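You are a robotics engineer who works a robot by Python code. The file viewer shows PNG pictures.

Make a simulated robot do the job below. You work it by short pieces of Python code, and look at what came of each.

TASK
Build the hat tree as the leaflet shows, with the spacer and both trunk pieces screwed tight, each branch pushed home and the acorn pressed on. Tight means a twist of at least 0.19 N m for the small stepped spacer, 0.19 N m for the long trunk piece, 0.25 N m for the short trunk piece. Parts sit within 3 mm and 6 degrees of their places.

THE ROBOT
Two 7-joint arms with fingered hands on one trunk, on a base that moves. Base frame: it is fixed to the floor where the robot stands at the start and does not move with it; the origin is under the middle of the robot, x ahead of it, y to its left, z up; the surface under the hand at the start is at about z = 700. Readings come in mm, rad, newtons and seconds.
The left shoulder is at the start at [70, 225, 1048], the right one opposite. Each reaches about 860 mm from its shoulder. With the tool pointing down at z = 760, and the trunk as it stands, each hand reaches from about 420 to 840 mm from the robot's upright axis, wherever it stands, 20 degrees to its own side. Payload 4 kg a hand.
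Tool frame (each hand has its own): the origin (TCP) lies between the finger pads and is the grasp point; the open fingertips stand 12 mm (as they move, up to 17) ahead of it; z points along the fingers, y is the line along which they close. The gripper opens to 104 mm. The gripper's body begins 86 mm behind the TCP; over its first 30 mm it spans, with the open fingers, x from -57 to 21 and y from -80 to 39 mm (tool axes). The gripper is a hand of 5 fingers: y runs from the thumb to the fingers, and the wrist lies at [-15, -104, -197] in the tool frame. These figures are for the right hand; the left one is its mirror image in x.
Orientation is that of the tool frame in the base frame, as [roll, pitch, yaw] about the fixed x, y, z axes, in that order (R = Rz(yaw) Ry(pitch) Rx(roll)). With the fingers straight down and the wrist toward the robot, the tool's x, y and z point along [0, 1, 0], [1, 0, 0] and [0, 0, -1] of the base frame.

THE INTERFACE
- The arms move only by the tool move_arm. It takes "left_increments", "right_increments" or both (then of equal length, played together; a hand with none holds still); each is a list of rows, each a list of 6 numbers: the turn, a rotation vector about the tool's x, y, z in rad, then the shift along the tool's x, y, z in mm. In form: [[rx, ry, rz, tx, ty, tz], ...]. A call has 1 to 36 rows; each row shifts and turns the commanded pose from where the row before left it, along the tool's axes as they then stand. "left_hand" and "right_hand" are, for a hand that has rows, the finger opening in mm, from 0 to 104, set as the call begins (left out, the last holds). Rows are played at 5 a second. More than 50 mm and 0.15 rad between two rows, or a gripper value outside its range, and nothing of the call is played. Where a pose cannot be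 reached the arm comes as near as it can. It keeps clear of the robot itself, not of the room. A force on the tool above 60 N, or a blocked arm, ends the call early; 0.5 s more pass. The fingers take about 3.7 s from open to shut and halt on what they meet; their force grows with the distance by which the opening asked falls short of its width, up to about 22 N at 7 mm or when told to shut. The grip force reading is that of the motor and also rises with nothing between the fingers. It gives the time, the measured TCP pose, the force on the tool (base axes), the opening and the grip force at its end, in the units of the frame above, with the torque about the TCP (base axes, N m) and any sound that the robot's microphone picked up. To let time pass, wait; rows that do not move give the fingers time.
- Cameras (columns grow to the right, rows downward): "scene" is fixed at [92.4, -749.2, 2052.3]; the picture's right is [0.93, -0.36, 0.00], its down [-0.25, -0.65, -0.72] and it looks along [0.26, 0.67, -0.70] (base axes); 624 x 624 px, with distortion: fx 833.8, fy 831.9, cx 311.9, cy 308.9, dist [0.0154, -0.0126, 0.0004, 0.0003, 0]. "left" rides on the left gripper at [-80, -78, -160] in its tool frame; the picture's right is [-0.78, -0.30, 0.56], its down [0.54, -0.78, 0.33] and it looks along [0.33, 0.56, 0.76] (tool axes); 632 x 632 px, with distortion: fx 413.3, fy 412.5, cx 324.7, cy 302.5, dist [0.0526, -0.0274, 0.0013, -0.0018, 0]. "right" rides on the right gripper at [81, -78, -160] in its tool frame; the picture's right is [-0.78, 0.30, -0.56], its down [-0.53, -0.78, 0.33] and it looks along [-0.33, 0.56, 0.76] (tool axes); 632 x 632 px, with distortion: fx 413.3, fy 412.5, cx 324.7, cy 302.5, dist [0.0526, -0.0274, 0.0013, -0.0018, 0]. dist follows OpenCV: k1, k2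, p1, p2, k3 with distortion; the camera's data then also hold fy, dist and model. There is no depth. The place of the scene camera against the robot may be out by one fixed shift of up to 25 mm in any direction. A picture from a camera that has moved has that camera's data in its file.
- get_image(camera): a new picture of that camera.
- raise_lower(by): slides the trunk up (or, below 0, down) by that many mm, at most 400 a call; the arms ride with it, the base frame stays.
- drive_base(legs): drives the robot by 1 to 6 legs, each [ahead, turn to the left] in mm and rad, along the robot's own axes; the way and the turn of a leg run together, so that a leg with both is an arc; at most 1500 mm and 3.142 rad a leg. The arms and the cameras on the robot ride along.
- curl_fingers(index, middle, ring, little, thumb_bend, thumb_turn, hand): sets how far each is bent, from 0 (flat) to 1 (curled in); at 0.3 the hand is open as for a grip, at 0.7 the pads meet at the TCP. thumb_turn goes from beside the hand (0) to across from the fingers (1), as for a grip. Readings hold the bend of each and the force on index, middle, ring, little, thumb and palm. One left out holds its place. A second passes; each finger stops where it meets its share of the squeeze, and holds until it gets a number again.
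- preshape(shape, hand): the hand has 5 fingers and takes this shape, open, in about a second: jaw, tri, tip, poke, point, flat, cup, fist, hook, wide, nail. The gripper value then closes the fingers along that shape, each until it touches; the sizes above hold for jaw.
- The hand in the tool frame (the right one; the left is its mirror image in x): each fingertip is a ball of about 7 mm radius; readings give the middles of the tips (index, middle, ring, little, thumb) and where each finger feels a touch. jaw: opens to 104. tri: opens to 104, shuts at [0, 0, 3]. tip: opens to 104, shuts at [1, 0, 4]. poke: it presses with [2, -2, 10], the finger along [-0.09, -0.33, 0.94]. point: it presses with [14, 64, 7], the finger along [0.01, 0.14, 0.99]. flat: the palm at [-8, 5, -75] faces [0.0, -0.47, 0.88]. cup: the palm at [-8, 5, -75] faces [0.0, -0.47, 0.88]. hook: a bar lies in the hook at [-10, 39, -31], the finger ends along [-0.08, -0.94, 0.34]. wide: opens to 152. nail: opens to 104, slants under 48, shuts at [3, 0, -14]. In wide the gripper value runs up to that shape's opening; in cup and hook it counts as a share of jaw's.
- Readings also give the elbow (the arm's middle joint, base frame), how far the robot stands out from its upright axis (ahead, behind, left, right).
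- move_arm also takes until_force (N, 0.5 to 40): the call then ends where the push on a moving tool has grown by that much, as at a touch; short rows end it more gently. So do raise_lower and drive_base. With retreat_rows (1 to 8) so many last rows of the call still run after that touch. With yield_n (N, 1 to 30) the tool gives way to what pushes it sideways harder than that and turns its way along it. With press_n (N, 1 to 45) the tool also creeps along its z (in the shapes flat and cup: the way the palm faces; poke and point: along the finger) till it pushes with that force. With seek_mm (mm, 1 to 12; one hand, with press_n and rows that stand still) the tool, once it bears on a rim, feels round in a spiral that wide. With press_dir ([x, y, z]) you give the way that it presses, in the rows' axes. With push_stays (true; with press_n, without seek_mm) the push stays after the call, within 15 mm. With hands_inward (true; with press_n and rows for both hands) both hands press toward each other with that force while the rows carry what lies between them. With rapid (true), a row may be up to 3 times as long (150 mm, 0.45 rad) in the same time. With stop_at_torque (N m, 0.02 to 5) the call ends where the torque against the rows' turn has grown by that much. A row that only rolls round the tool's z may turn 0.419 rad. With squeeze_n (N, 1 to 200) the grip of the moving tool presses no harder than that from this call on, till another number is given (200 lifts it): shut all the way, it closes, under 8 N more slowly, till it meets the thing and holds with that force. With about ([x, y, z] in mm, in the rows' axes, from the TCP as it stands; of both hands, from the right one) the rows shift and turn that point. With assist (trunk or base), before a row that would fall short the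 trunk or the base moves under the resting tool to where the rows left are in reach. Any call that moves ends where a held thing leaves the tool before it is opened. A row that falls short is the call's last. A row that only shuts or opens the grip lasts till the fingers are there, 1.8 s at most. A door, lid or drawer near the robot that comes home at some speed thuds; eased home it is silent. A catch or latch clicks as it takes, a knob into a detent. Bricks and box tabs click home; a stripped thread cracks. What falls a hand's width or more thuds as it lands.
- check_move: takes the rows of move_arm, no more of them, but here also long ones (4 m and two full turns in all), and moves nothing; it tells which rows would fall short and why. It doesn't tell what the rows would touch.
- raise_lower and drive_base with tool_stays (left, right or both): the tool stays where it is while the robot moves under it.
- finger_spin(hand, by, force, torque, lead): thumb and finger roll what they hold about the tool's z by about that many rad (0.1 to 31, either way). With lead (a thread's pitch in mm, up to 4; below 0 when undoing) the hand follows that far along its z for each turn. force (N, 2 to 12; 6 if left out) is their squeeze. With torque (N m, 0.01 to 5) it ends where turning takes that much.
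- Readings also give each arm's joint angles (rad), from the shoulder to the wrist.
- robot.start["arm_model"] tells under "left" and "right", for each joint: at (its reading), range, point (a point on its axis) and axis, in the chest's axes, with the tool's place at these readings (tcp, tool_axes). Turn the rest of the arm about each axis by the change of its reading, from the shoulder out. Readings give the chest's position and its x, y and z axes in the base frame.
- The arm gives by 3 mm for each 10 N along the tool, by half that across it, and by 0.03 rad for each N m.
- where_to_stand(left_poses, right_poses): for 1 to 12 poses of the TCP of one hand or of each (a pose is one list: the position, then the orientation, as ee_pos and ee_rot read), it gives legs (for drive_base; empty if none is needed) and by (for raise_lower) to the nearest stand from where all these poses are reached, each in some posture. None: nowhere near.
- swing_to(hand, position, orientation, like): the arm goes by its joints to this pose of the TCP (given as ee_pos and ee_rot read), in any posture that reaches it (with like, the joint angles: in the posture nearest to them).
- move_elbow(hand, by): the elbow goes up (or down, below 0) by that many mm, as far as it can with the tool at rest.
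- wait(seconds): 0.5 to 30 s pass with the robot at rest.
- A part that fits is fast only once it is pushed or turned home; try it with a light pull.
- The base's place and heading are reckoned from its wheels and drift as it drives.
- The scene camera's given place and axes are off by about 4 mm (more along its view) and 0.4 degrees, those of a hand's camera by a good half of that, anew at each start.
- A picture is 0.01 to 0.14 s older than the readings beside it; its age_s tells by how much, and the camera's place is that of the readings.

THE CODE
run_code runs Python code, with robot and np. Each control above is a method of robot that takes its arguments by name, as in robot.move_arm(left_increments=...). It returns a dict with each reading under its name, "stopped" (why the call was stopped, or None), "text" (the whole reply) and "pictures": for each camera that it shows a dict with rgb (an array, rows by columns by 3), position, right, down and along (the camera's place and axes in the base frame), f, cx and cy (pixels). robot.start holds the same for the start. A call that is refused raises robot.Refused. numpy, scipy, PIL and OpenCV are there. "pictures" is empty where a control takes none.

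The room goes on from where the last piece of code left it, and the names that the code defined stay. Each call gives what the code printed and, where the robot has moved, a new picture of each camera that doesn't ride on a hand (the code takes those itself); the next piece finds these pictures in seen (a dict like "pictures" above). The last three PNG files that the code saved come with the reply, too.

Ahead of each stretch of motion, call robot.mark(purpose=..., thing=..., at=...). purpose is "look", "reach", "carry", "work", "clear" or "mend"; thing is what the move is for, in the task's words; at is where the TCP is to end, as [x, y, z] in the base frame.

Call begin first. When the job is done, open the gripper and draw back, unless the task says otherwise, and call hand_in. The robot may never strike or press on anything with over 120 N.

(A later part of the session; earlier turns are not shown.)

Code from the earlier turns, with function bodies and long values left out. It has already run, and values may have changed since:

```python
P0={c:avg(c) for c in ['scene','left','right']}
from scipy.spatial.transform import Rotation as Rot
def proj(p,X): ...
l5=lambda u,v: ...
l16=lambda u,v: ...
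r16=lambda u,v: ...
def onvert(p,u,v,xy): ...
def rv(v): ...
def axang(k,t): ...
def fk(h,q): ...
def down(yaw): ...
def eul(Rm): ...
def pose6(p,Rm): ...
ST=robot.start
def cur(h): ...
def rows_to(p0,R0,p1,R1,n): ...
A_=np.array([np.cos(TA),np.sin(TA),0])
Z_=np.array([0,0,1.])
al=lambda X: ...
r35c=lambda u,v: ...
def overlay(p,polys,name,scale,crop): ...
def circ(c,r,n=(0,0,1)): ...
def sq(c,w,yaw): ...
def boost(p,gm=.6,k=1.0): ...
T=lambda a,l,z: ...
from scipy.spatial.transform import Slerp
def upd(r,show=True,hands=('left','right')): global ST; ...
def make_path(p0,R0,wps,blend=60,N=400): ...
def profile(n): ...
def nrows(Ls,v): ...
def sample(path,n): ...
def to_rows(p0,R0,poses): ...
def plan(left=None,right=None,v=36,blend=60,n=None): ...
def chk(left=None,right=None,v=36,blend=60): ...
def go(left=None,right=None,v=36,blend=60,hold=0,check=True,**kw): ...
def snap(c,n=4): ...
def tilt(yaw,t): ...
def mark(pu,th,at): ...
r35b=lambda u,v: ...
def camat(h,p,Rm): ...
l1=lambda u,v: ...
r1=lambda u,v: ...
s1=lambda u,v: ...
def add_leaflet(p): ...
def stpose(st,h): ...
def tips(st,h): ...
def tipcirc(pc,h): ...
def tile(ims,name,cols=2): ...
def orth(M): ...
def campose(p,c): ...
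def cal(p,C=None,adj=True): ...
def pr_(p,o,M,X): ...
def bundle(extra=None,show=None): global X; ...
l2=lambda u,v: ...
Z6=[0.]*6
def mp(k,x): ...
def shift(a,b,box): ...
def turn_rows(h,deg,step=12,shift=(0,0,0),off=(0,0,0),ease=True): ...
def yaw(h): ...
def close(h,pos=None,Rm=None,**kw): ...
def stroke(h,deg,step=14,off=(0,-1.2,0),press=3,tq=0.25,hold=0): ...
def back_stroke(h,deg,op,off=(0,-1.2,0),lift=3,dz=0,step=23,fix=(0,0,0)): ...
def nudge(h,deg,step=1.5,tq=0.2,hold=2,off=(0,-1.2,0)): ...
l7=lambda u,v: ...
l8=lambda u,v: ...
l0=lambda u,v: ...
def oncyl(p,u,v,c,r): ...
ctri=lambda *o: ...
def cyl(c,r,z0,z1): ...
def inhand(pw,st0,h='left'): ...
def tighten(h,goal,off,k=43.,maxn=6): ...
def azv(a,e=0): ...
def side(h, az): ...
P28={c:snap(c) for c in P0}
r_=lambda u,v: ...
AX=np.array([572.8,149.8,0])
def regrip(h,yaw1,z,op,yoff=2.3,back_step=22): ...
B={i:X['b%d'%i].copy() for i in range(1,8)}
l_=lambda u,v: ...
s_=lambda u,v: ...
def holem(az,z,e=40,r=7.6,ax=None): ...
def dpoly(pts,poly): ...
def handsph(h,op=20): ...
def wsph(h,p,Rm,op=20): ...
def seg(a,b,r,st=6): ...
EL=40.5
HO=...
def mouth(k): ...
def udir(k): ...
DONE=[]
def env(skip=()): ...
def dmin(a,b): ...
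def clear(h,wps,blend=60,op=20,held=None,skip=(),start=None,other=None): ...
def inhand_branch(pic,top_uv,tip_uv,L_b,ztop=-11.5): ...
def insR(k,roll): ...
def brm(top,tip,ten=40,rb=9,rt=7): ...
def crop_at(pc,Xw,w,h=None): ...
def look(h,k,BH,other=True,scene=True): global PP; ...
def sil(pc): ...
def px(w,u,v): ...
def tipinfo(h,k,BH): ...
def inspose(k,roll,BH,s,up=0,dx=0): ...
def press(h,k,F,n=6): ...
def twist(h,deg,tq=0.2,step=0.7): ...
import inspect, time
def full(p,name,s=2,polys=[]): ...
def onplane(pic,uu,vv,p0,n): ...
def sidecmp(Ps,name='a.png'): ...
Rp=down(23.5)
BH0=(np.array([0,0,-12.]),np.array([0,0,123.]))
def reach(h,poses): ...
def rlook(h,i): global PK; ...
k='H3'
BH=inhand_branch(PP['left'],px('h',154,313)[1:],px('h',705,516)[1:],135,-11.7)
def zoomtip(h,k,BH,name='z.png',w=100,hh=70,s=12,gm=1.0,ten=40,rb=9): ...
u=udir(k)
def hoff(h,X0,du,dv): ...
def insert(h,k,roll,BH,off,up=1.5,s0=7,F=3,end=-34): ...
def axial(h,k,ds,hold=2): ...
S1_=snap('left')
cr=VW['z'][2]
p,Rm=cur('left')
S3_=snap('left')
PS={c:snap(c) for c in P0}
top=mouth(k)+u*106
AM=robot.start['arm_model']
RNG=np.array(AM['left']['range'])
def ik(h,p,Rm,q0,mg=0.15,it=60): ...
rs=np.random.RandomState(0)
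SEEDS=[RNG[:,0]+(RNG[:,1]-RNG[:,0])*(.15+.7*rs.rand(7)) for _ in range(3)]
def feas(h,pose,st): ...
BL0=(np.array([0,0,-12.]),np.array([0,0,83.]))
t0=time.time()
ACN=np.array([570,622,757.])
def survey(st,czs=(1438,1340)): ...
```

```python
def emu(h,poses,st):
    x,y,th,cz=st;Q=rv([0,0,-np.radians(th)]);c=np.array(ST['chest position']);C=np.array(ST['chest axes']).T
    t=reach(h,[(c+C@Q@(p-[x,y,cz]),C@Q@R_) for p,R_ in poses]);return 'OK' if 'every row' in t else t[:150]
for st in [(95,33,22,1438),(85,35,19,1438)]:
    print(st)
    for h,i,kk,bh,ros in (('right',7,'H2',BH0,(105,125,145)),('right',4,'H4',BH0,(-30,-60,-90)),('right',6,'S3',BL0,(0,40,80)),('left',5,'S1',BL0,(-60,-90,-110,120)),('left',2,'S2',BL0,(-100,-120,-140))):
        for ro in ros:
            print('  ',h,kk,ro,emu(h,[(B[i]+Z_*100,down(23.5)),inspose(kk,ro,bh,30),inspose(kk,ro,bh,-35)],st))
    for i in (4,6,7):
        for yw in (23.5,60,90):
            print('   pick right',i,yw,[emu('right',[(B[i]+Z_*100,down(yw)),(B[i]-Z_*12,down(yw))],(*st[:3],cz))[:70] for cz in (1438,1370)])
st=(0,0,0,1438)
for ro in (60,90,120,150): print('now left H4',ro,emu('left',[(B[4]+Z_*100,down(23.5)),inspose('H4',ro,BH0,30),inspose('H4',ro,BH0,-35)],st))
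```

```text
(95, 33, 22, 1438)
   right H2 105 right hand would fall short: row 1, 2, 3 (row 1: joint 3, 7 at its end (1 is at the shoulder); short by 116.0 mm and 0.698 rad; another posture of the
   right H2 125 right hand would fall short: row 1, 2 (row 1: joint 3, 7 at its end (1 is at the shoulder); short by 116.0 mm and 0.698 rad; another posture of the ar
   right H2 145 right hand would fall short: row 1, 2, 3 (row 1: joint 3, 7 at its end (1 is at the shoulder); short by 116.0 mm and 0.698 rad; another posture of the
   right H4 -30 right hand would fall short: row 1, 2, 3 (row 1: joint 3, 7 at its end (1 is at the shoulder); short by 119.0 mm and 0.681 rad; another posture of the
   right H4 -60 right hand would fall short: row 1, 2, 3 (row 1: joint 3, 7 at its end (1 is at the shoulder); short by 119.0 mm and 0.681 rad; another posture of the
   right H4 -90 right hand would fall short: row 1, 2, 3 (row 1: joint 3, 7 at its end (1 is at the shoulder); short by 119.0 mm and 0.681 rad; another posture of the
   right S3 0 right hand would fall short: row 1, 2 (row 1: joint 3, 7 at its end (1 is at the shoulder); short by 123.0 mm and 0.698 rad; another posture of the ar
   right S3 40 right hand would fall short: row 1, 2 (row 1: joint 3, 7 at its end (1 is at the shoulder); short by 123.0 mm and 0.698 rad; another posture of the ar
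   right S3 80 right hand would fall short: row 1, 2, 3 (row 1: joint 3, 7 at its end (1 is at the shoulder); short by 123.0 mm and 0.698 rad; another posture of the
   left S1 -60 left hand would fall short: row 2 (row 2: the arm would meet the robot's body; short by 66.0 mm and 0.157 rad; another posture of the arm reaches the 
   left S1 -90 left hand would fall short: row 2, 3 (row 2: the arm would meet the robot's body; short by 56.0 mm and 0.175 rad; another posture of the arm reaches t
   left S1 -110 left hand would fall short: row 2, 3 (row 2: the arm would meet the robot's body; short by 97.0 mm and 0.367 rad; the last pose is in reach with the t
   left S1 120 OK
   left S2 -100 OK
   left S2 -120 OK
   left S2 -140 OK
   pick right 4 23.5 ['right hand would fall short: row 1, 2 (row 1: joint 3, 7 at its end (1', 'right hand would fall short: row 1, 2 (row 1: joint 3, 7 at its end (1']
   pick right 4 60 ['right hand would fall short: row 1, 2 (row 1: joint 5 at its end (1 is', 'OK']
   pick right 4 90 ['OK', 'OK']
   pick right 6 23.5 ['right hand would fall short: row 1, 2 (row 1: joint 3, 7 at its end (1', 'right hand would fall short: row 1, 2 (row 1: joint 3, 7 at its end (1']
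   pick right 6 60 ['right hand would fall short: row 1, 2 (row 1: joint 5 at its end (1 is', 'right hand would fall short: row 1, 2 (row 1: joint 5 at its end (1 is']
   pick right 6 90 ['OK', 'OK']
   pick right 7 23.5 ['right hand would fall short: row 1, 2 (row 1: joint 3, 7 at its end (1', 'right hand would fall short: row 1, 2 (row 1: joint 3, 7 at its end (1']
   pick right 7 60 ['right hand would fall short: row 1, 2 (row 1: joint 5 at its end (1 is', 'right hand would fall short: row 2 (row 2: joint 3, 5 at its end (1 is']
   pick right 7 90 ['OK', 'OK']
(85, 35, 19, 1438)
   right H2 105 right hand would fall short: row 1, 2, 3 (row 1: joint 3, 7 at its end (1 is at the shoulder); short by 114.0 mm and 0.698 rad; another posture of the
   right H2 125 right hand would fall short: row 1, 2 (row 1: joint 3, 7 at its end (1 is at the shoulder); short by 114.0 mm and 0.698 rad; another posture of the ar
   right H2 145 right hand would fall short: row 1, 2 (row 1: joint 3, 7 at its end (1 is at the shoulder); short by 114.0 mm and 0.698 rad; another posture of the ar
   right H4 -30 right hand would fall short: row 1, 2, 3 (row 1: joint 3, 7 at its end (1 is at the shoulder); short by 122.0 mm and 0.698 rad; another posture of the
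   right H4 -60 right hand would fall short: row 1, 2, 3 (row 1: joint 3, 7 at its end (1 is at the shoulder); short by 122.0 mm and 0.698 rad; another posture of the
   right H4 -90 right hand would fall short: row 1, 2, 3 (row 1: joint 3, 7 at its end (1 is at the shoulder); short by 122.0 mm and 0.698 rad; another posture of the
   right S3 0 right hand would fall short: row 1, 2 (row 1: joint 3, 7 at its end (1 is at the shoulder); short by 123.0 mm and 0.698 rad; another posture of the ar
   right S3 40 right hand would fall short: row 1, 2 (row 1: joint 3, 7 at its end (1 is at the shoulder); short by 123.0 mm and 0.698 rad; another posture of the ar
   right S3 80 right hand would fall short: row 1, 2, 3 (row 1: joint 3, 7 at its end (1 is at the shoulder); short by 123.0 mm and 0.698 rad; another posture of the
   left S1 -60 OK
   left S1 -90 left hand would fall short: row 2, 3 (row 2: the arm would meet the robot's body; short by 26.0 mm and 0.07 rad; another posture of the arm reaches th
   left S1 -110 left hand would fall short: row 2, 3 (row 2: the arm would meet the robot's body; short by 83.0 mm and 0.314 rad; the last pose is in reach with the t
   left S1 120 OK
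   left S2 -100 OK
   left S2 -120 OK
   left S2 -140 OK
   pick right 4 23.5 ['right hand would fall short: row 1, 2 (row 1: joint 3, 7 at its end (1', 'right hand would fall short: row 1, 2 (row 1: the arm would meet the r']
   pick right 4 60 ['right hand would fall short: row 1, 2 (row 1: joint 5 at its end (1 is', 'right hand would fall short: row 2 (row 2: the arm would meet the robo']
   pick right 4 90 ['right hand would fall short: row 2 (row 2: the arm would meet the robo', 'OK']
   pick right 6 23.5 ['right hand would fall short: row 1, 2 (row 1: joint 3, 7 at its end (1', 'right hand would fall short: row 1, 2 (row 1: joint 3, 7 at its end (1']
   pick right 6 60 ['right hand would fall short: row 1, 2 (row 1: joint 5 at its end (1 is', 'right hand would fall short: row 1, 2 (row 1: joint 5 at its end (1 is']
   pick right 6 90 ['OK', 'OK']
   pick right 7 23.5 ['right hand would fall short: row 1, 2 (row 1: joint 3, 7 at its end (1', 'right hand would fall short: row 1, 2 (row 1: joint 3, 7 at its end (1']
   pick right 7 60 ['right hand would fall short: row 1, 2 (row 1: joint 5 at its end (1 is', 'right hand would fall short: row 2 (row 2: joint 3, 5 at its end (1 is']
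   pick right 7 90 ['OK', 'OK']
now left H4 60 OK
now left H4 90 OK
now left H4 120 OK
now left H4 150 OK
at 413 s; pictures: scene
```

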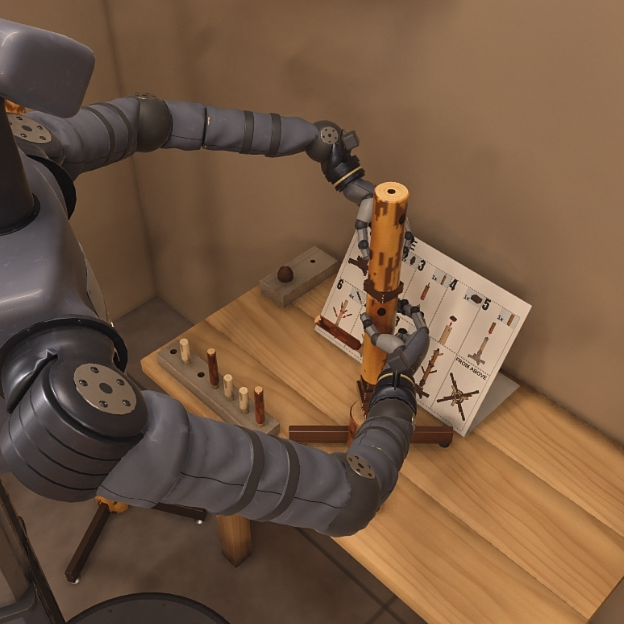

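```python
HO['H4'][:2]=[242.3,1089.6]
for ro in (45,60,75,90,105,120,150):
    print(ro,end=' ');clear('left',[inspose('H4',ro,BH0,-35)],start=inspose('H4',ro,BH0,50),op=38,held=BH0)
for st in [(85,35,19,1438),(92,35,21,1438)]:
    for h,i,kk,bh,ros in (('right',7,'H2',BH0,(90,105,125,145,165)),('right',6,'S3',BL0,(0,40,80,120))):
        for ro in ros:
            print('  ',h,kk,ro,emu(h,[(B[i]+Z_*100,down(95)),(np.array([500,-50,1100.]),down(95)),inspose(kk,ro,bh,35),inspose(kk,ro,bh,-35)],st))
```

```text
45 clearance {'trunk': 41, 'B-trunk': -29, 'collar': 51, 'B-collar': 8, 'B-H3': 18, 'other': 10, 'B-other': 10, 'oarm': -24}
60 clearance {'trunk': 45, 'B-trunk': -29, 'collar': 52, 'B-collar': 8, 'B-H3': 18, 'other': 18, 'B-other': 10, 'oarm': -11}
75 clearance {'trunk': 50, 'B-trunk': -29, 'collar': 54, 'B-collar': 8, 'B-H3': 18, 'other': 20, 'B-other': 10, 'oarm': 13}
90 clearance {'trunk': 55, 'B-trunk': -29, 'collar': 56, 'B-collar': 8, 'B-H3': 18, 'other': 12, 'B-other': 10, 'oarm': 44}
105 clearance {'trunk': 56, 'B-trunk': -29, 'collar': 56, 'B-collar': 8, 'B-H3': 18, 'other': 5, 'B-other': 10}
120 clearance {'trunk': 51, 'B-trunk': -29, 'collar': 54, 'B-collar': 8, 'B-H3': 18, 'other': -3, 'B-other': 10}
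150 clearance {'trunk': 43, 'B-trunk': -29, 'collar': 51, 'B-collar': 8, 'B-H3': 18, 'other': -11, 'B-other': 10, 'oarm': 64}
   right H2 90 right hand would fall short: row 2, 3, 4 (row 2: joint 3, 7 at its end (1 is at the shoulder); short by 72.0 mm and 0.0 rad; another posture of the ar
   right H2 105 right hand would fall short: row 2, 3, 4 (row 2: joint 3, 7 at its end (1 is at the shoulder); short by 72.0 mm and 0.0 rad; another posture of the ar
   right H2 125 right hand would fall short: row 2, 3, 4 (row 2: joint 3, 7 at its end (1 is at the shoulder); short by 72.0 mm and 0.0 rad; another posture of the ar
   right H2 145 right hand would fall short: row 2, 3 (row 2: joint 3, 7 at its end (1 is at the shoulder); short by 72.0 mm and 0.0 rad; another posture of the arm r
   right H2 165 right hand would fall short: row 2, 3 (row 2: joint 3, 7 at its end (1 is at the shoulder); short by 72.0 mm and 0.0 rad; another posture of the arm r
   right S3 0 right hand would fall short: row 2, 3, 4 (row 2: joint 3, 7 at its end (1 is at the shoulder); short by 71.0 mm and 0.0 rad; another posture of the ar
   right S3 40 right hand would fall short: row 2, 3, 4 (row 2: joint 3, 7 at its end (1 is at the shoulder); short by 71.0 mm and 0.0 rad; another posture of the ar
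   right S3 80 right hand would fall short: row 2, 3, 4 (row 2: joint 3, 7 at its end (1 is at the shoulder); short by 71.0 mm and 0.0 rad; another posture of the ar
   right S3 120 right hand would fall short: row 2, 3 (row 2: joint 3, 7 at its end (1 is at the shoulder); short by 71.0 mm and 0.0 rad; another posture of the arm r
   right H2 90 right hand would fall short: row 2, 3, 4 (row 2: joint 3, 7 at its end (1 is at the shoulder); short by 68.0 mm and 0.0 rad; another posture of the ar
   right H2 105 right hand would fall short: row 2, 3, 4 (row 2: joint 3, 7 at its end (1 is at the shoulder); short by 68.0 mm and 0.0 rad; another posture of the ar
   right H2 125 right hand would fall short: row 2, 3, 4 (row 2: joint 3, 7 at its end (1 is at the shoulder); short by 68.0 mm and 0.0 rad; another posture of the ar
   right H2 145 right hand would fall short: row 2, 3 (row 2: joint 3, 7 at its end (1 is at the shoulder); short by 68.0 mm and 0.0 rad; another posture of the arm r
   right H2 165 right hand would fall short: row 2, 3 (row 2: joint 3, 7 at its end (1 is at the shoulder); short by 68.0 mm and 0.0 rad; another posture of the arm r
   right S3 0 right hand would fall short: row 2, 3, 4 (row 2: joint 3, 7 at its end (1 is at the shoulder); short by 68.0 mm and 0.0 rad; another posture of the ar
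   right S3 40 right hand would fall short: row 2, 3, 4 (row 2: joint 3, 7 at its end (1 is at the shoulder); short by 68.0 mm and 0.0 rad; another posture of the ar
   right S3 80 right hand would fall short: row 2, 3, 4 (row 2: joint 3, 7 at its end (1 is at the shoulder); short by 68.0 mm and 0.0 rad; another posture of the ar
   right S3 120 right hand would fall short: row 2, 3 (row 2: joint 3, 7 at its end (1 is at the shoulder); short by 68.0 mm and 0.0 rad; another posture of the arm r
at 413 s; pictures: scene
```

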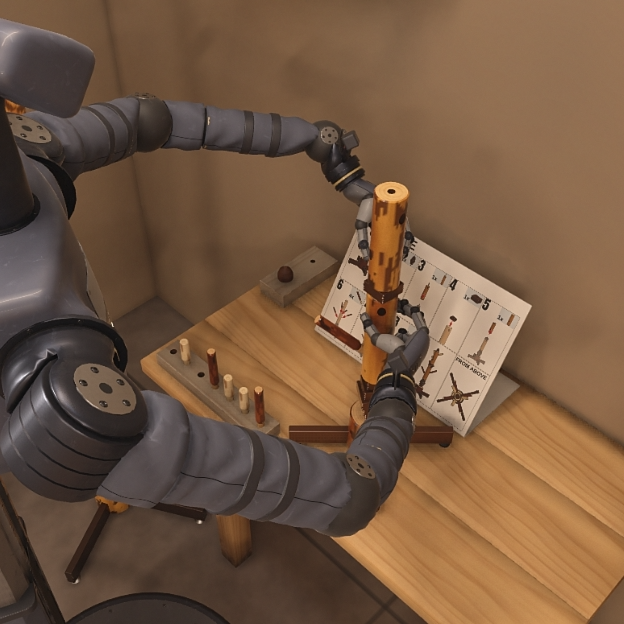

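```python
def mixR(R1,R2,t): return Slerp([0,1],Rot.from_matrix([R1,R2]))(t).as_matrix()
st=(88,35,20,1438)
for yw in (80,100):
  print('pick q',feas('right',(B[7]-Z_*12,down(yw)),st))
  for kk,i,bh,ros in (('H2',7,BH0,(105,125,145,165)),('S3',6,BL0,(20,50,80,120))):
    for ro in ros:
        a=inspose(kk,ro,bh,35);out=[]
        for t in (.3,.6):
            out.append(emu('right',[(B[i]+Z_*100,down(yw)),(B[i]-Z_*12,down(yw)),(B[i]+Z_*100,down(yw)),(np.array([540,-80,1100. if kk=='H2' else 1250]),mixR(down(yw),a[1],t)),a,inspose(kk,ro,bh,-35)],st)[:110].replace('right hand would fall short: ',''))
        print('  ',yw,kk,ro,feas('right',a,st),out)
```

```text
pick q [ 0.97   0.034 -2.281  1.338  0.03  -0.518  1.483]
   80 H2 105 [ 1.447  0.511 -2.119  0.796 -0.185  1.08   2.564] ['row 2, 4, 5, 6 (row 2: joint 5, 7 at its end (1 is at the shoulder); short by 17.', 'row 2, 4, 5, 6 (row 2: joint 5, 7 at its end (1 is at the shoulder); short by 17.']
   80 H2 125 None ['row 2, 4, 5 (row 2: joint 5, 7 at its end (1 is at the shoulder); short by 17.0 m', 'row 2, 4, 5 (row 2: joint 5, 7 at its end (1 is at the shoulder); short by 17.0 m']
   80 H2 145 [ 1.51   0.558 -1.969  1.031  2.244 -0.999  0.506] ['row 2, 4 (row 2: joint 5, 7 at its end (1 is at the shoulder); short by 17.0 mm a', 'row 2 (row 2: joint 5, 7 at its end (1 is at the shoulder); short by 17.0 mm and ']
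   80 H2 165 [ 1.578  0.465 -2.076  0.991 -0.968  1.114 -2.255] ['row 2 (row 2: joint 5, 7 at its end (1 is at the shoulder); short by 17.0 mm and ', 'row 2 (row 2: joint 5, 7 at its end (1 is at the shoulder); short by 17.0 mm and ']
   80 S3 20 [ 1.184  1.229 -1.21   1.782 -0.266  0.828  1.946] ['row 2, 3, 4, 5, 6 (row 2: joint 5 at its end (1 is at the shoulder); short by 90.', 'row 2, 3, 4, 5 (row 2: joint 5 at its end (1 is at the shoulder); short by 90.0 m']
   80 S3 50 [ 1.517  1.353 -1.571  1.994 -0.466  0.458  2.587] ['row 2, 3, 4, 5, 6 (row 2: joint 5 at its end (1 is at the shoulder); short by 90.', 'row 2, 3, 4, 5, 6 (row 2: joint 5 at its end (1 is at the shoulder); short by 90.']
   80 S3 80 [ 1.325  1.363 -1.245  2.14  -1.45   0.558 -2.286] ['row 2, 3, 4, 5 (row 2: joint 5 at its end (1 is at the shoulder); short by 90.0 m', 'row 2, 3, 4, 5 (row 2: joint 5 at its end (1 is at the shoulder); short by 90.0 m']
   80 S3 120 [ 1.096  1.12  -0.756  2.153 -1.74   1.3   -1.418] ['row 2, 3, 4 (row 2: joint 5 at its end (1 is at the shoulder); short by 90.0 mm a', 'row 2, 3 (row 2: joint 5 at its end (1 is at the shoulder); short by 90.0 mm and ']
pick q [ 0.975  0.058 -2.228  1.26  -2.712  0.235 -2.361]
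   100 H2 105 [ 1.447  0.511 -2.119  0.796 -0.185  1.08   2.564] ['row 4, 5, 6 (row 4: joint 3, 7 at its end (1 is at the shoulder); short by 168.0 ', 'row 4, 5, 6 (row 4: joint 3 at its end (1 is at the shoulder); short by 195.0 mm ']
   100 H2 125 None ['row 4, 5, 6 (row 4: joint 3, 7 at its end (1 is at the shoulder); short by 150.0 ', 'row 4, 5, 6 (row 4: joint 7 at its end (1 is at the shoulder); short by 161.0 mm ']
   100 H2 145 [ 1.51   0.558 -1.969  1.031  2.244 -0.999  0.506] ['row 4, 5 (row 4: joint 3, 7 at its end (1 is at the shoulder); short by 125.0 mm ', 'row 4 (row 4: joint 7 at its end (1 is at the shoulder); short by 20.0 mm and 0.0']
   100 H2 165 [ 1.578  0.465 -2.076  0.991 -0.968  1.114 -2.255] ['row 4, 5 (row 4: joint 3, 7 at its end (1 is at the shoulder); short by 88.0 mm a', 'OK']
   100 S3 20 [ 1.184  1.229 -1.21   1.782 -0.266  0.828  1.946] ['row 4, 5, 6 (row 4: joint 3, 7 at its end (1 is at the shoulder); short by 221.0 ', 'row 4, 5 (row 4: joint 3, 5 at its end (1 is at the shoulder); short by 200.0 mm ']
   100 S3 50 [ 1.517  1.353 -1.571  1.994 -0.466  0.458  2.587] ['row 4, 5, 6 (row 4: joint 3, 7 at its end (1 is at the shoulder); short by 209.0 ', 'row 4, 5 (row 4: joint 3, 5 at its end (1 is at the shoulder); short by 196.0 mm ']
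   100 S3 80 [ 1.325  1.363 -1.245  2.14  -1.45   0.558 -2.286] ['row 4, 5 (row 4: joint 3, 7 at its end (1 is at the shoulder); short by 196.0 mm ', 'row 4, 5 (row 4: joint 3, 7 at its end (1 is at the shoulder); short by 174.0 mm ']
   100 S3 120 [ 1.096  1.12  -0.756  2.153 -1.74   1.3   -1.418] ['row 4, 5 (row 4: joint 3, 7 at its end (1 is at the shoulder); short by 169.0 mm ', 'OK']
at 413 s; pictures: scene
```

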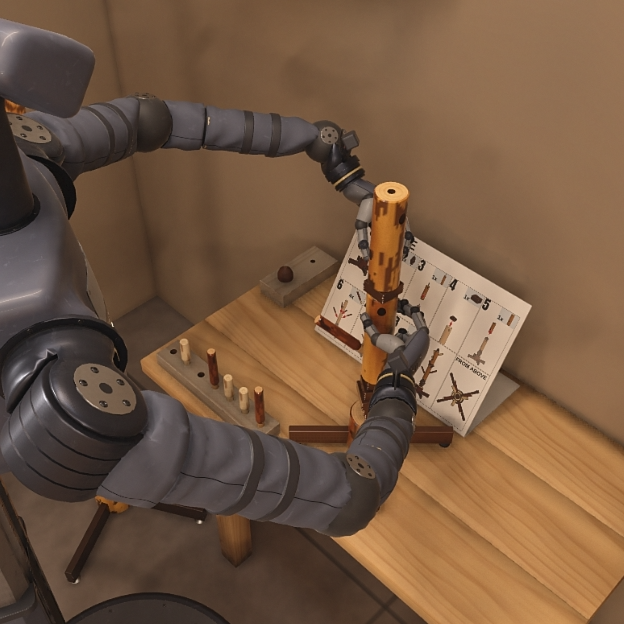

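```python
def tr_(poses,st):
    x,y,th,cz=st;Q=rv([0,0,-np.radians(th)]);c=np.array(ST['chest position']);C=np.array(ST['chest axes']).T
    return [(c+C@Q@(p-[x,y,cz]),C@Q@R_) for p,R_ in poses]
def ok(h,poses):
    t=reach(h,poses);return 'OK' if 'every row' in t else t.replace(h+' hand would fall short: ','')[:100]
p,Rm=cur('right')
ret=[(p-Rm[:,2]*70,Rm),(np.array([560,-280,1120.]),down(15))]
print(ok('right',ret))
for yw in (10,30,50,70,90):
  for kk,i,bh,ros in (('H2',7,BH0,(125,145,165)),('S3',6,BL0,(80,100,120))):
    out=[]
    for ro in ros:
        a=inspose(kk,ro,bh,35)
        out.append(ok('right',ret+tr_([(np.array([400,50,1000.]),down(yw)),(B[i]+Z_*100,down(yw)),(B[i]-Z_*12,down(yw)),(B[i]+Z_*100,down(yw)),(np.array([500,-80,1100. if kk=='H2' else 1250]),mixR(down(yw),a[1],.5)),a,inspose(kk,ro,bh,-35)],st)))
    print(yw,kk,out)
```

```text
OK
10 H2 ['OK', 'OK', 'OK']
10 S3 ["row 5, 6, 7, 8, 9 (row 5: the arm would meet the robot's body; short by 81.0 mm and 0.0 rad; another", "row 5, 6, 7, 8 (row 5: the arm would meet the robot's body; short by 81.0 mm and 0.0 rad; another po", "row 5, 6, 7, 8 (row 5: the arm would meet the robot's body; short by 81.0 mm and 0.0 rad; another po"]
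30 H2 ['row 3, 4, 5 (row 3: joint 5 at its end (1 is at the shoulder); short by 141.0 mm and 0.035 rad; anot', 'row 3, 4, 5 (row 3: joint 5 at its end (1 is at the shoulder); short by 141.0 mm and 0.035 rad; anot', 'row 3, 4, 5 (row 3: joint 5 at its end (1 is at the shoulder); short by 141.0 mm and 0.035 rad; anot']
30 S3 ['row 3, 4, 5, 7, 8 (row 3: joint 5 at its end (1 is at the shoulder); short by 141.0 mm and 0.035 rad', 'row 3, 4, 5, 7, 8 (row 3: joint 5 at its end (1 is at the shoulder); short by 141.0 mm and 0.035 rad', 'row 3, 4, 5, 7, 8 (row 3: joint 5 at its end (1 is at the shoulder); short by 141.0 mm and 0.035 rad']
50 H2 ['row 3, 4, 5, 6, 7 (row 3: joint 5 at its end (1 is at the shoulder); short by 81.0 mm and 0.052 rad;', 'row 3, 4, 5, 6, 7 (row 3: joint 5 at its end (1 is at the shoulder); short by 81.0 mm and 0.052 rad;', 'row 3, 4, 5, 6, 7 (row 3: joint 5 at its end (1 is at the shoulder); short by 81.0 mm and 0.052 rad;']
50 S3 ['row 3, 4, 5, 6, 7, 8 (row 3: joint 5 at its end (1 is at the shoulder); short by 81.0 mm and 0.052 r', 'row 3, 4, 5, 6, 7, 8 (row 3: joint 5 at its end (1 is at the shoulder); short by 81.0 mm and 0.052 r', 'row 3, 4, 5, 6, 7, 8 (row 3: joint 5 at its end (1 is at the shoulder); short by 81.0 mm and 0.052 r']
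70 H2 ['row 4, 5, 6, 7 (row 4: joint 5, 7 at its end (1 is at the shoulder); short by 153.0 mm and 0.0 rad; ', 'row 4, 5, 6, 7 (row 4: joint 5, 7 at its end (1 is at the shoulder); short by 153.0 mm and 0.0 rad; ', 'row 4, 5, 6, 7 (row 4: joint 5, 7 at its end (1 is at the shoulder); short by 153.0 mm and 0.0 rad; ']
70 S3 ['row 4, 5, 6, 7 (row 4: joint 5, 7 at its end (1 is at the shoulder); short by 208.0 mm and 0.0 rad; ', 'row 4, 5, 6, 7 (row 4: joint 5, 7 at its end (1 is at the shoulder); short by 208.0 mm and 0.0 rad; ', 'row 4, 5, 6, 7 (row 4: joint 5, 7 at its end (1 is at the shoulder); short by 208.0 mm and 0.0 rad; ']
90 H2 ['row 7, 8 (row 7: joint 7 at its end (1 is at the shoulder); short by 72.0 mm and 0.122 rad; another ', 'OK', 'OK']
90 S3 ['row 7, 8 (row 7: joint 7 at its end (1 is at the shoulder); short by 118.0 mm and 0.157 rad; another', 'row 7 (row 7: joint 3, 7 at its end (1 is at the shoulder); short by 48.0 mm and 0.07 rad; another p', 'OK']
at 413 s; pictures: scene
```

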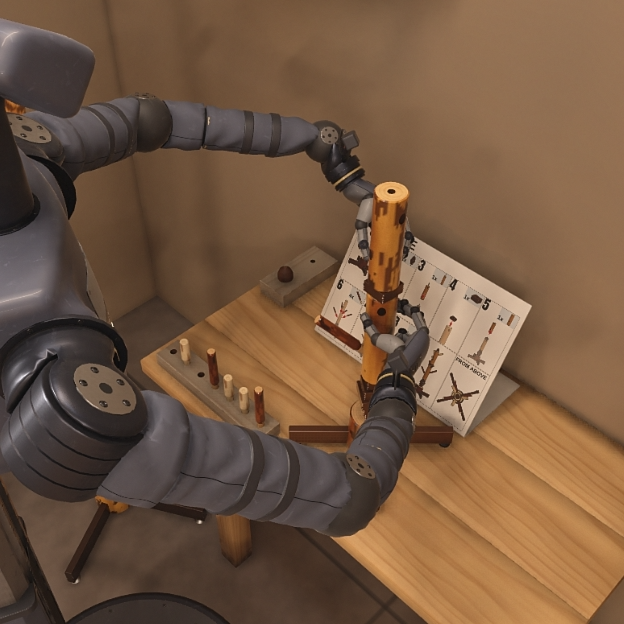

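```python
WAIT=(np.array([540,-290,1120.]),down(12))
mark('clear','long trunk piece',WAIT[0])
upd(robot.move_arm(right_increments=[Z6],right_hand=72),hands=['right'])
p,Rm=cur('left');b=B[4];pr,Rr=cur('right')
wl=[(p+udir('H3')*50,Rm),(np.array([450,420,1080.]),mixR(Rm,Rp,.55)),(b+[10,0,100],Rp),(b+Z_*22,Rp)]
wr=[(pr-Rr[:,2]*110,Rr),WAIT]
clear('left',wl,[25,80,40],op=38);clear('right',wr,50,op=72)
mark('reach','dark branch',b-Z_*12)
if chk(left=wl,right=wr,blend=50):
    go(left=wl,right=wr,blend=50,v=32)
    rlook('left',4);print(ST['right_joint angles'],ST['right_elbow'])
    print(shift(P28['scene'],PK['scene'],(376,305,391,319))[0])
```

```text
t 414.6 stopped: None {'left_mean force': [0.08, -0.06, 0.02], 'right_mean force': [-0.2, -0.11, 0.31], "right joints allow a turn about the tool's z of": [1.047, -0.349]}
  right [ 576.   148.6 1064.9] z [-0.115  0.993 -0.002] yaw 6.6 F [0.5, 0.0, 0.8] T [0.0, -0.04, -0.04] op 71.6 ff [0.0, 0.0, 0.1, 0.0, 0.1, 0.1]
clearance {'trunk': 55, 'collar': 49, 'H3': 9, 'other': 63}
clearance {'trunk': 7, 'collar': 35, 'H1': 53, 'H3': 24, 'other': 57}
20 rows: every row is in reach
22 rows: every row is in reach
t 419.4 stopped: None {"left joints allow a turn about the tool's z of": [0.873, -2.443], "right joints allow a turn about the tool's z of": [5.76, -0.175]}
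  left [325.2 371.4 858.9] z [ 0.004  0.003 -1.   ] yaw 23.3 F [-0.7, -1.1, -0.3] T [0.02, 0.03, -0.02] op 38.4 ff [0.1, 0.0, 0.0, 0.0, 0.1, 0.1]
  right [ 538.2 -290.1 1117.9] z [ 0.004  0.001 -1.   ] yaw 11.8 F [0.0, -0.4, 0.4] T [-0.02, -0.01, 0.02] op 71.7 ff [0.0, 0.1, 0.1, 0.1, 0.0, 0.0]
branch top in tool [ 1.858 -0.643 19.197]
[1.913, 1.035, -2.414, 1.916, -2.29, 0.557, -2.012] [245.9, -499.9, 1481.1]
[-1.404 -0.218]
at 419 s; pictures: scene, h.png
```

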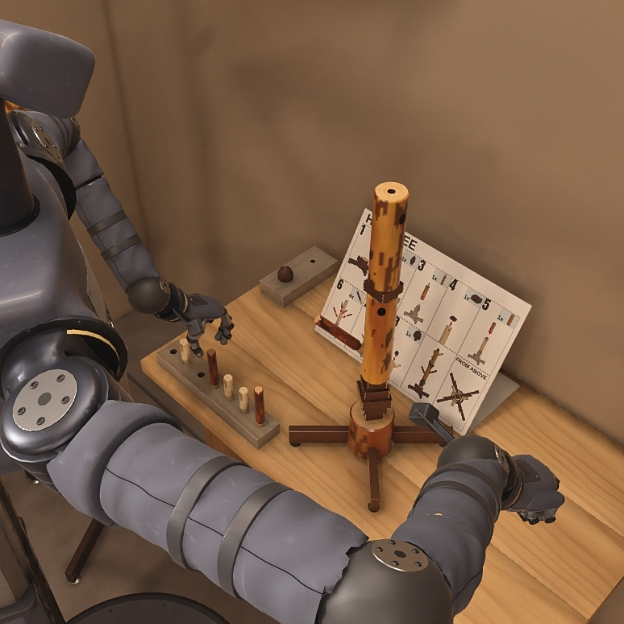

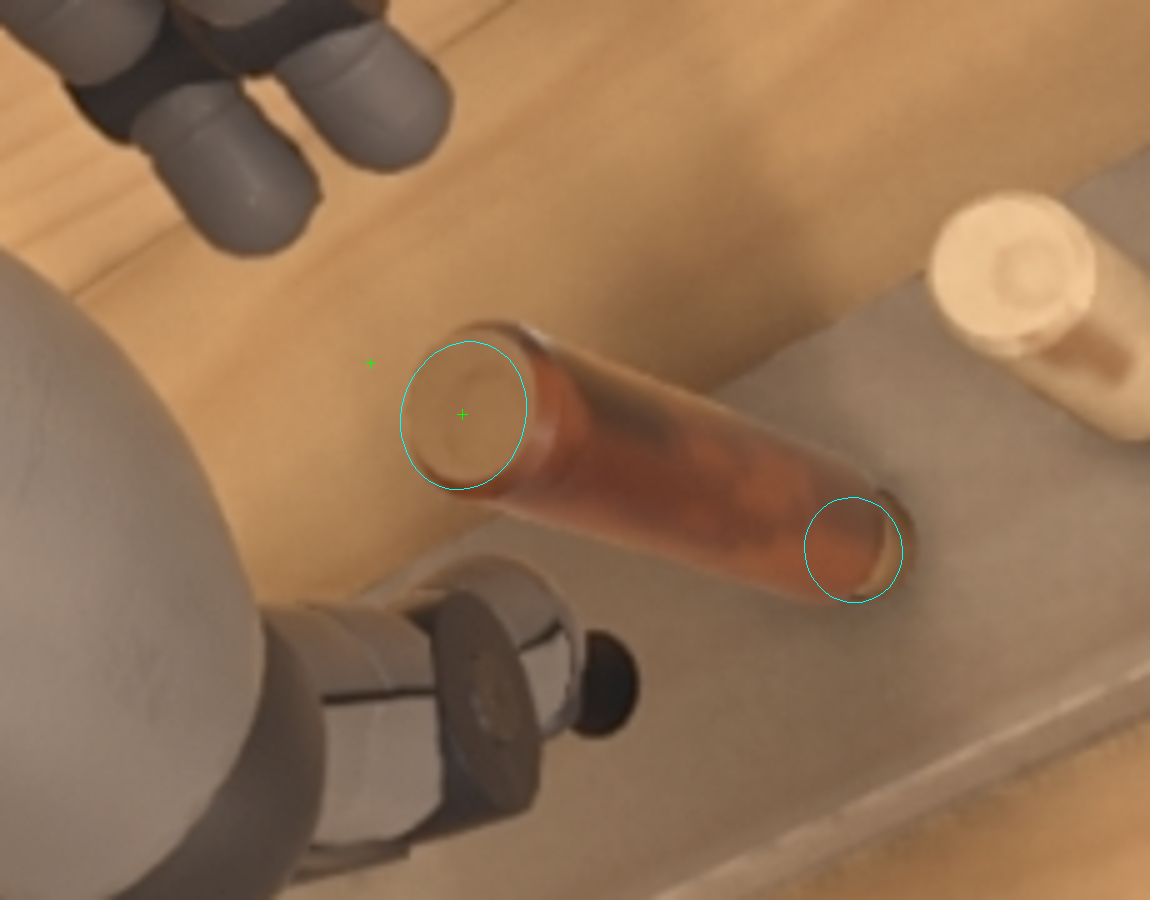

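```python
SREF=PK['scene']
off=np.zeros(3)
PP={'left':PK['left']};o_=onplane(PK['left'],*px('h',470,405)[1:],B[4],Z_)-B[4];print(o_)
go(left=[(b+o_+Z_*6,Rp),(b+o_-Z_*12,Rp)],v=9,blend=6)
close('left',squeeze_n=11);print(ST['left_fingertips'],ST['left_grip_force'])
rlook('left',4)
RACK=[2,5,6,7];env0=env
def env(skip=()):
    E=env0(skip)
    for i in RACK:
        if 'b%d'%i not in skip: E['b%d'%i]=seg(np.r_[B[i][:2],735],B[i]-Z_*6,11)
    return E
k='H4';u=udir(k);p,Rm=cur('left')
for roll in (70,90,110,130):
    a=inspose(k,roll,BH0,28)
    wp=[(p+Z_*130,Rm),(np.array([360,170,1130.]),mixR(Rm,a[1],.3)),inspose(k,roll,BH0,70),a]
    print(roll);chk(left=wp,blend=[50,100,20]);clear('left',wp,[50,100,20],held=BH0);print(feas('left',a,(0,0,0,1438)))
```

```text
[ 0.898 -0.847  0.   ]
5 rows: every row is in reach
t 420.7 stopped: None {"left joints allow a turn about the tool's z of": [0.873, -4.014]}
  left [322.7 373.2 828.2] z [-0.001 -0.004 -1.   ] yaw 23.7 F [-0.2, -0.3, 0.5] T [0.01, 0.02, 0.03] op 38.4 ff [0.1, 0.1, 0.0, 0.1, 0.0, 0.1]
t 422.6 stopped: None {'left_mean force': [-0.11, 0.04, -0.01], 'left_touch': [[-6.3, 9.2, 4.4], [4.9, 6.3, 5.6], None, None, [-1.3, -7.8, 3.1]], 'right_mean force': [-0.09, -0.18, 0.06], "left joints allow a turn about the tool's z of": [0.873, -4.014]}
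  left [322.7 373.5 828.4] z [-0.001 -0.004 -1.   ] yaw 23.7 F [0.0, 0.0, -0.3] T [0.02, -0.01, 0.03] op 10.7 ff [5.4, 5.5, 0.0, 0.1, 9.6, 0.0]
[[-8.4, 14.0, 4.5], [9.1, 9.8, 4.1], [25.1, -7.8, -59.7], [36.9, -8.1, -64.5], [-0.3, -13.8, 2.7]] 10.8
branch top in tool [ -1.081   0.874 -11.301]
70
22 rows: every row is in reach
clearance {'B-trunk': 18, 'B-collar': 13, 'B-H1': 52, 'b5': 34, 'B-b5': 27, 'other': 68}
[ 0.372 -0.164 -0.906  1.82  -0.973 -1.697  0.107]
90
23 rows: every row is in reach
clearance {'B-trunk': 18, 'B-collar': 13, 'B-H1': 54, 'b5': 34, 'B-b5': 27}
[ 1.534  0.108 -1.89   1.888  0.566 -1.846  1.027]
110
24 rows: every row is in reach
clearance {'B-trunk': 18, 'B-collar': 13, 'B-H1': 56, 'b5': 34, 'B-b5': 27}
[ 1.406  0.205 -1.678  1.894  0.587 -1.769  0.55 ]
130
26 rows: every row is in reach
clearance {'B-trunk': 18, 'B-collar': 13, 'B-H1': 58, 'b5': 35, 'B-b5': 27}
[ 1.367  0.23  -1.555  1.836  0.758 -1.708  0.156]
at 423 s; pictures: scene, h.png
```

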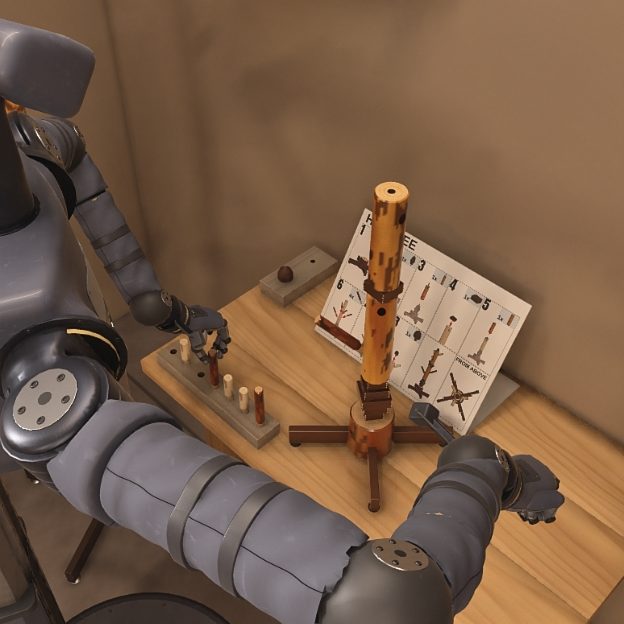

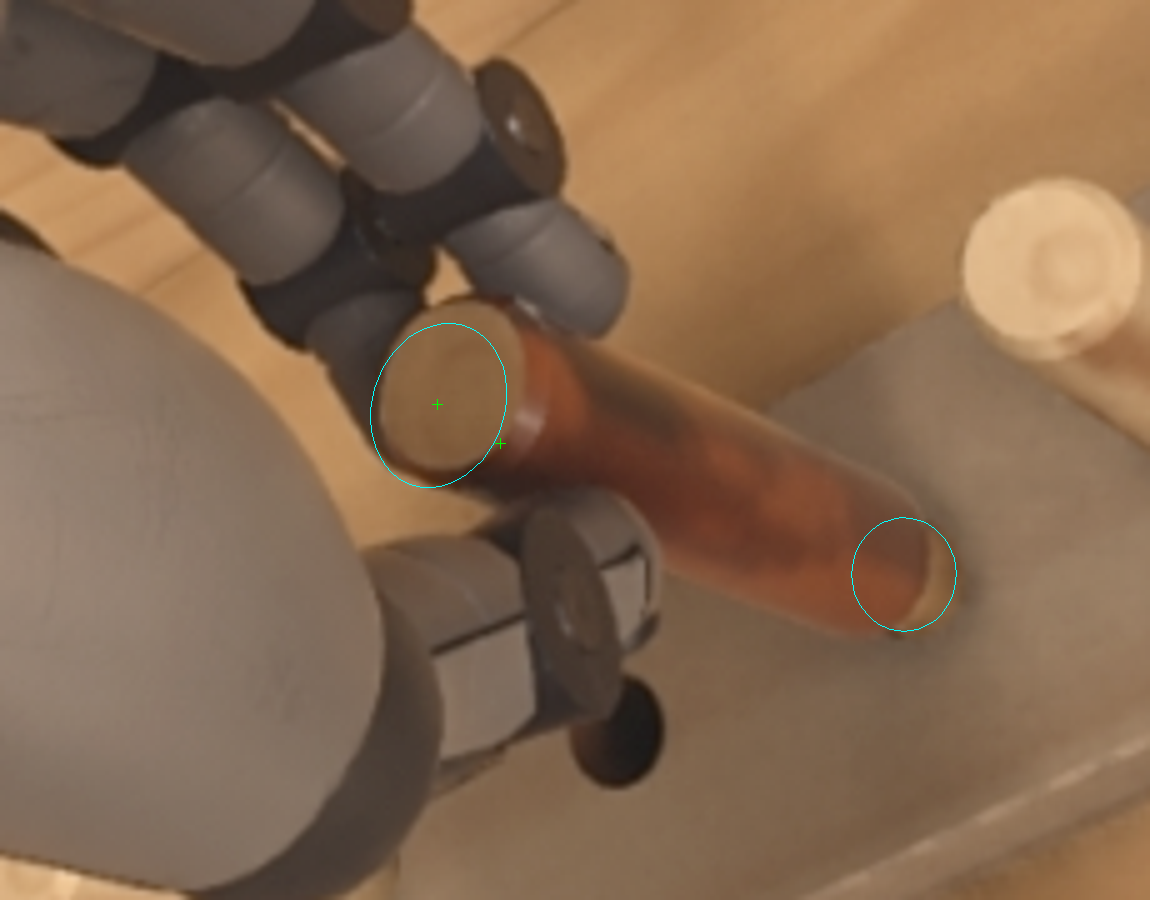

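```python
roll=100;BH=(np.array([-2.5,1.5,-11.3]),np.array([-1.5,0.5,123.7]))
a=inspose(k,roll,BH,29,-1)
wp=[(p+Z_*130,Rm),(np.array([360,170,1130.]),mixR(Rm,a[1],.3)),inspose(k,roll,BH,70,-2),a]
mark('carry','dark branch',inspose(k,roll,BH,-30)[0])
go(left=wp,blend=[50,100,20],v=28)
print(ST['left_fingertips'],ST['left_joint angles'],ST['chest position'])
look('left',k,BH);zoomtip('left',k,BH)
```

```text
29 rows: every row is in reach
t 429.1 stopped: None {'left_touch': [[-7.0, 9.9, 4.3], [5.0, 5.2, 3.5], None, None, [-0.9, -6.8, 2.9]], "left joints allow a turn about the tool's z of": [2.618, -1.047]}
  left [ 505.7   22.5 1187.9] z [ 0.356  0.664 -0.658] yaw -34.8 F [0.4, 0.0, -0.1] T [-0.01, 0.03, 0.02] op 10.6 ff [6.8, 4.3, 0.0, 0.1, 9.6, 0.1]
[[-8.4, 14.0, 4.5], [9.8, 8.8, 3.5], [25.1, -3.6, -64.7], [36.7, -6.2, -70.9], [-1.3, -12.6, 3.0]] [1.662, 0.113, -1.951, 1.911, 0.73, -1.676, 0.949] [-1.1, 0.1, 1435.2]
tip s=29.8 lateral [-0.772 -4.731] dir [-0.    -0.002]
at 429 s; pictures: scene, h.png, o.png, z.png
```

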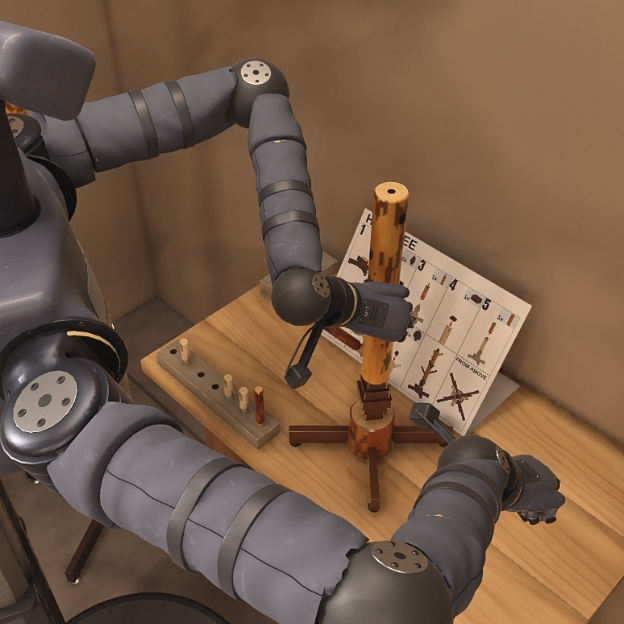

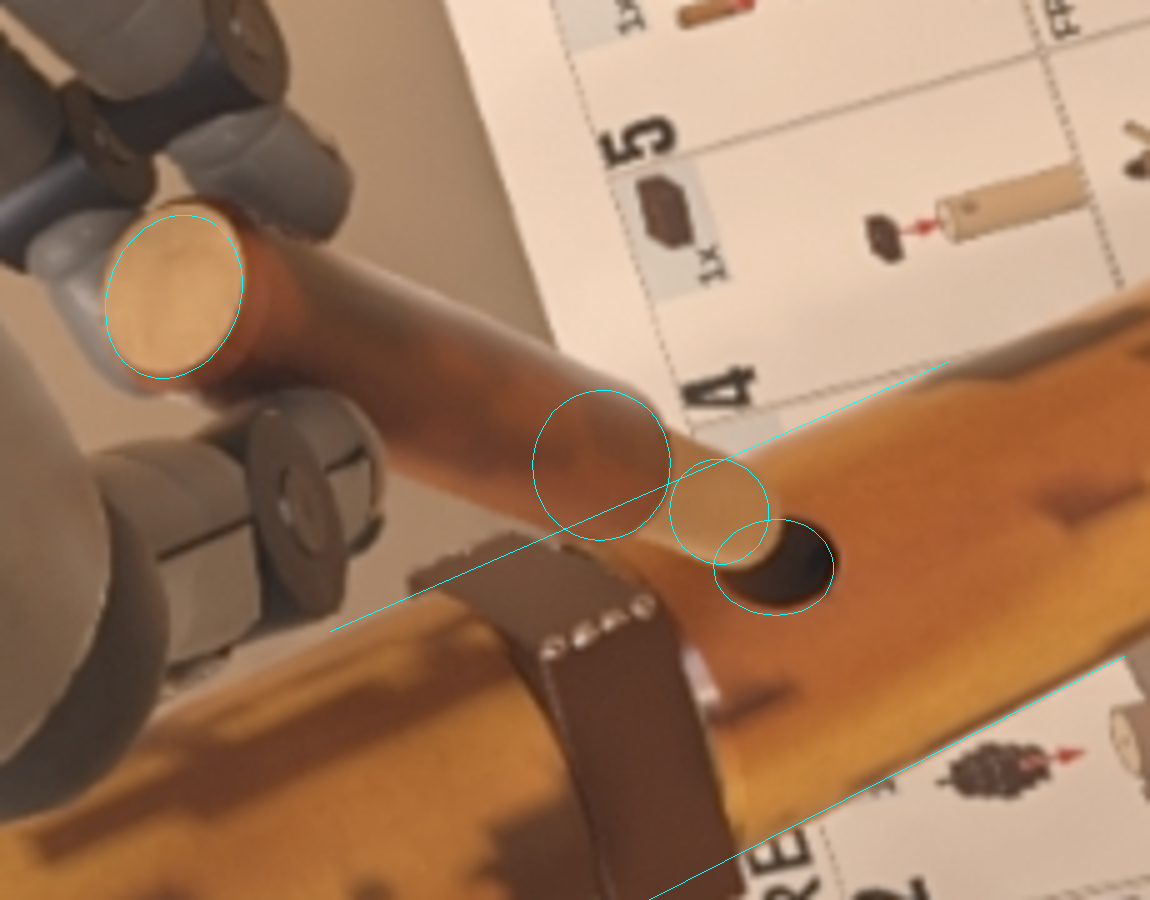

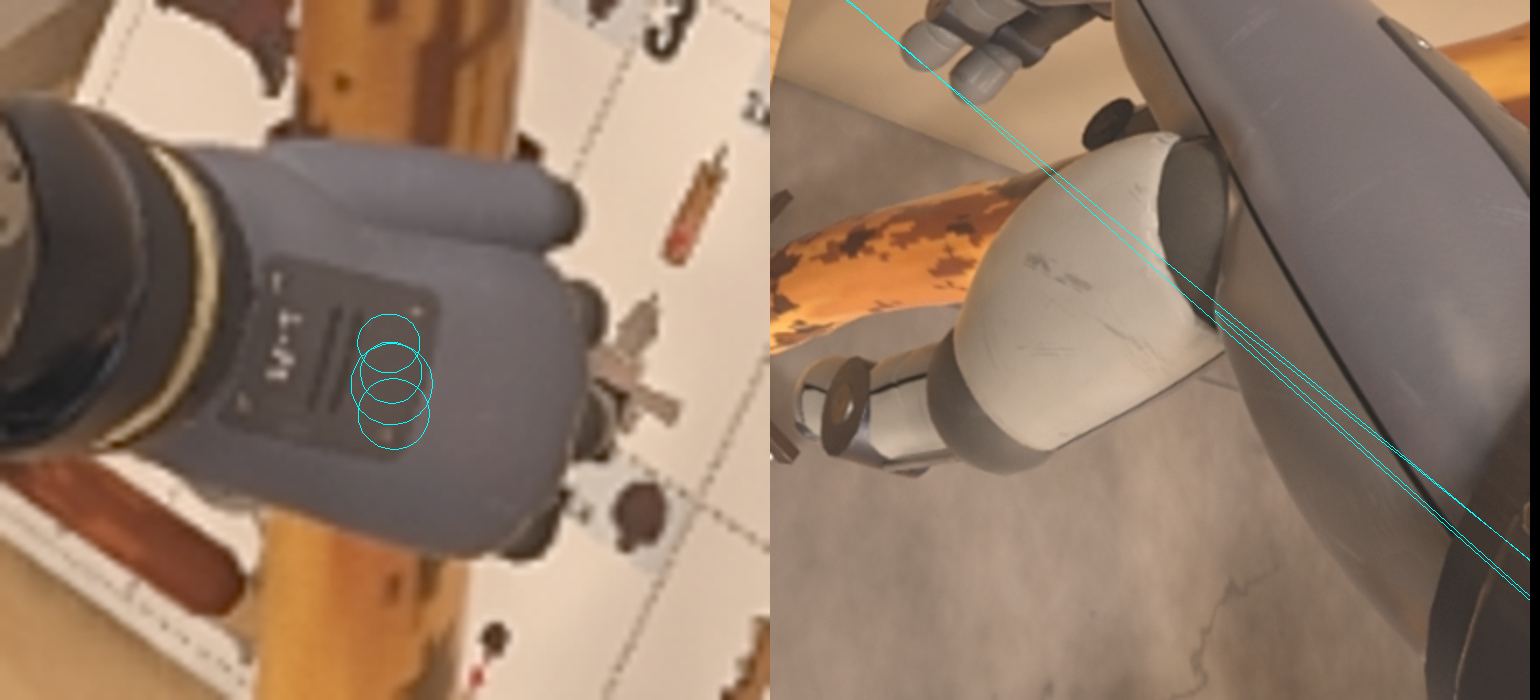

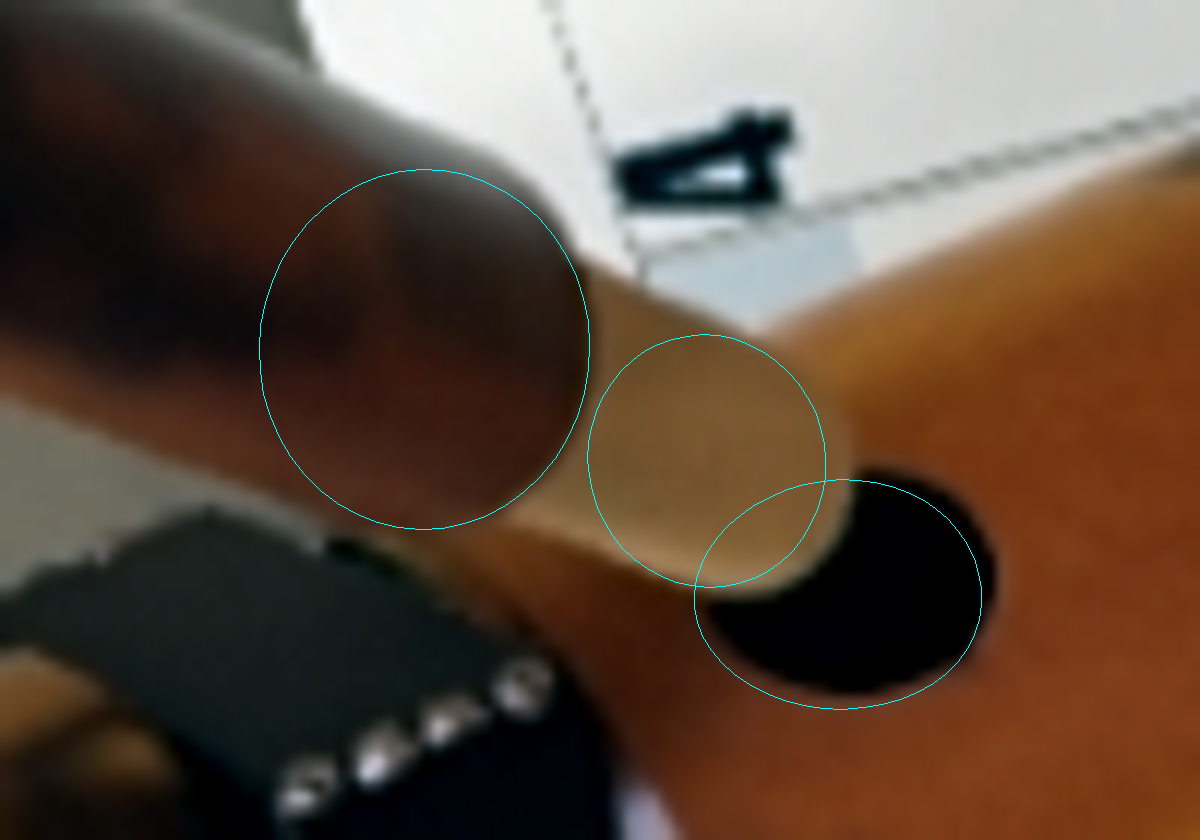

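```python
def adjBH(h,BH,d1,d2):
    p,Rm=stpose(PP[h]['st'],h);pc=cal(PP[h],adj=False);L=np.linalg.norm(BH[1]-BH[0])
    return inhand_branch(PP[h],proj(pc,p+Rm@BH[0])+d1,proj(pc,p+Rm@BH[1])+d2,L,BH[0][2])
def approach(h,k,roll,BH,off,s=12,up=1.5):
    w=[inspose(k,roll,BH,s+8,up),inspose(k,roll,BH,s,up)]
    go(**{h:[(a+off,b) for a,b in w]},v=5,blend=3)
BH=adjBH('left',BH,(.2,-1.2),(2.6,.85));print(BH)
off=hoff('left',mouth(k),1.2,-1.2);print(insR(k,0).T@off)
approach('left',k,roll,BH,off,13)
look('left',k,BH,False,False);zoomtip('left',k,BH)
```

```text
(array([ -2.786,   1.954, -11.3  ]), array([ -2.902,  -0.804, 123.679]))
[-0.213 -1.229  0.191]
5 rows: every row is in reach
t 430.4 stopped: None {'left_touch': [[-4.9, 7.9, 4.0], [4.1, 6.8, 4.2], None, None, [0.0, -7.1, 2.9]], "left joints allow a turn about the tool's z of": [2.793, -1.222]}
  left [ 512.2   39.  1179.3] z [ 0.367  0.665 -0.65 ] yaw -35.1 F [0.4, 0.9, 0.0] T [-0.02, 0.06, -0.03] op 8.7 ff [6.7, 5.1, 0.0, 0.0, 9.5, 0.0]
tip s=10.8 lateral [1.486 0.255] dir [0.004 0.002]
at 430 s; pictures: scene, h.png, z.png
```

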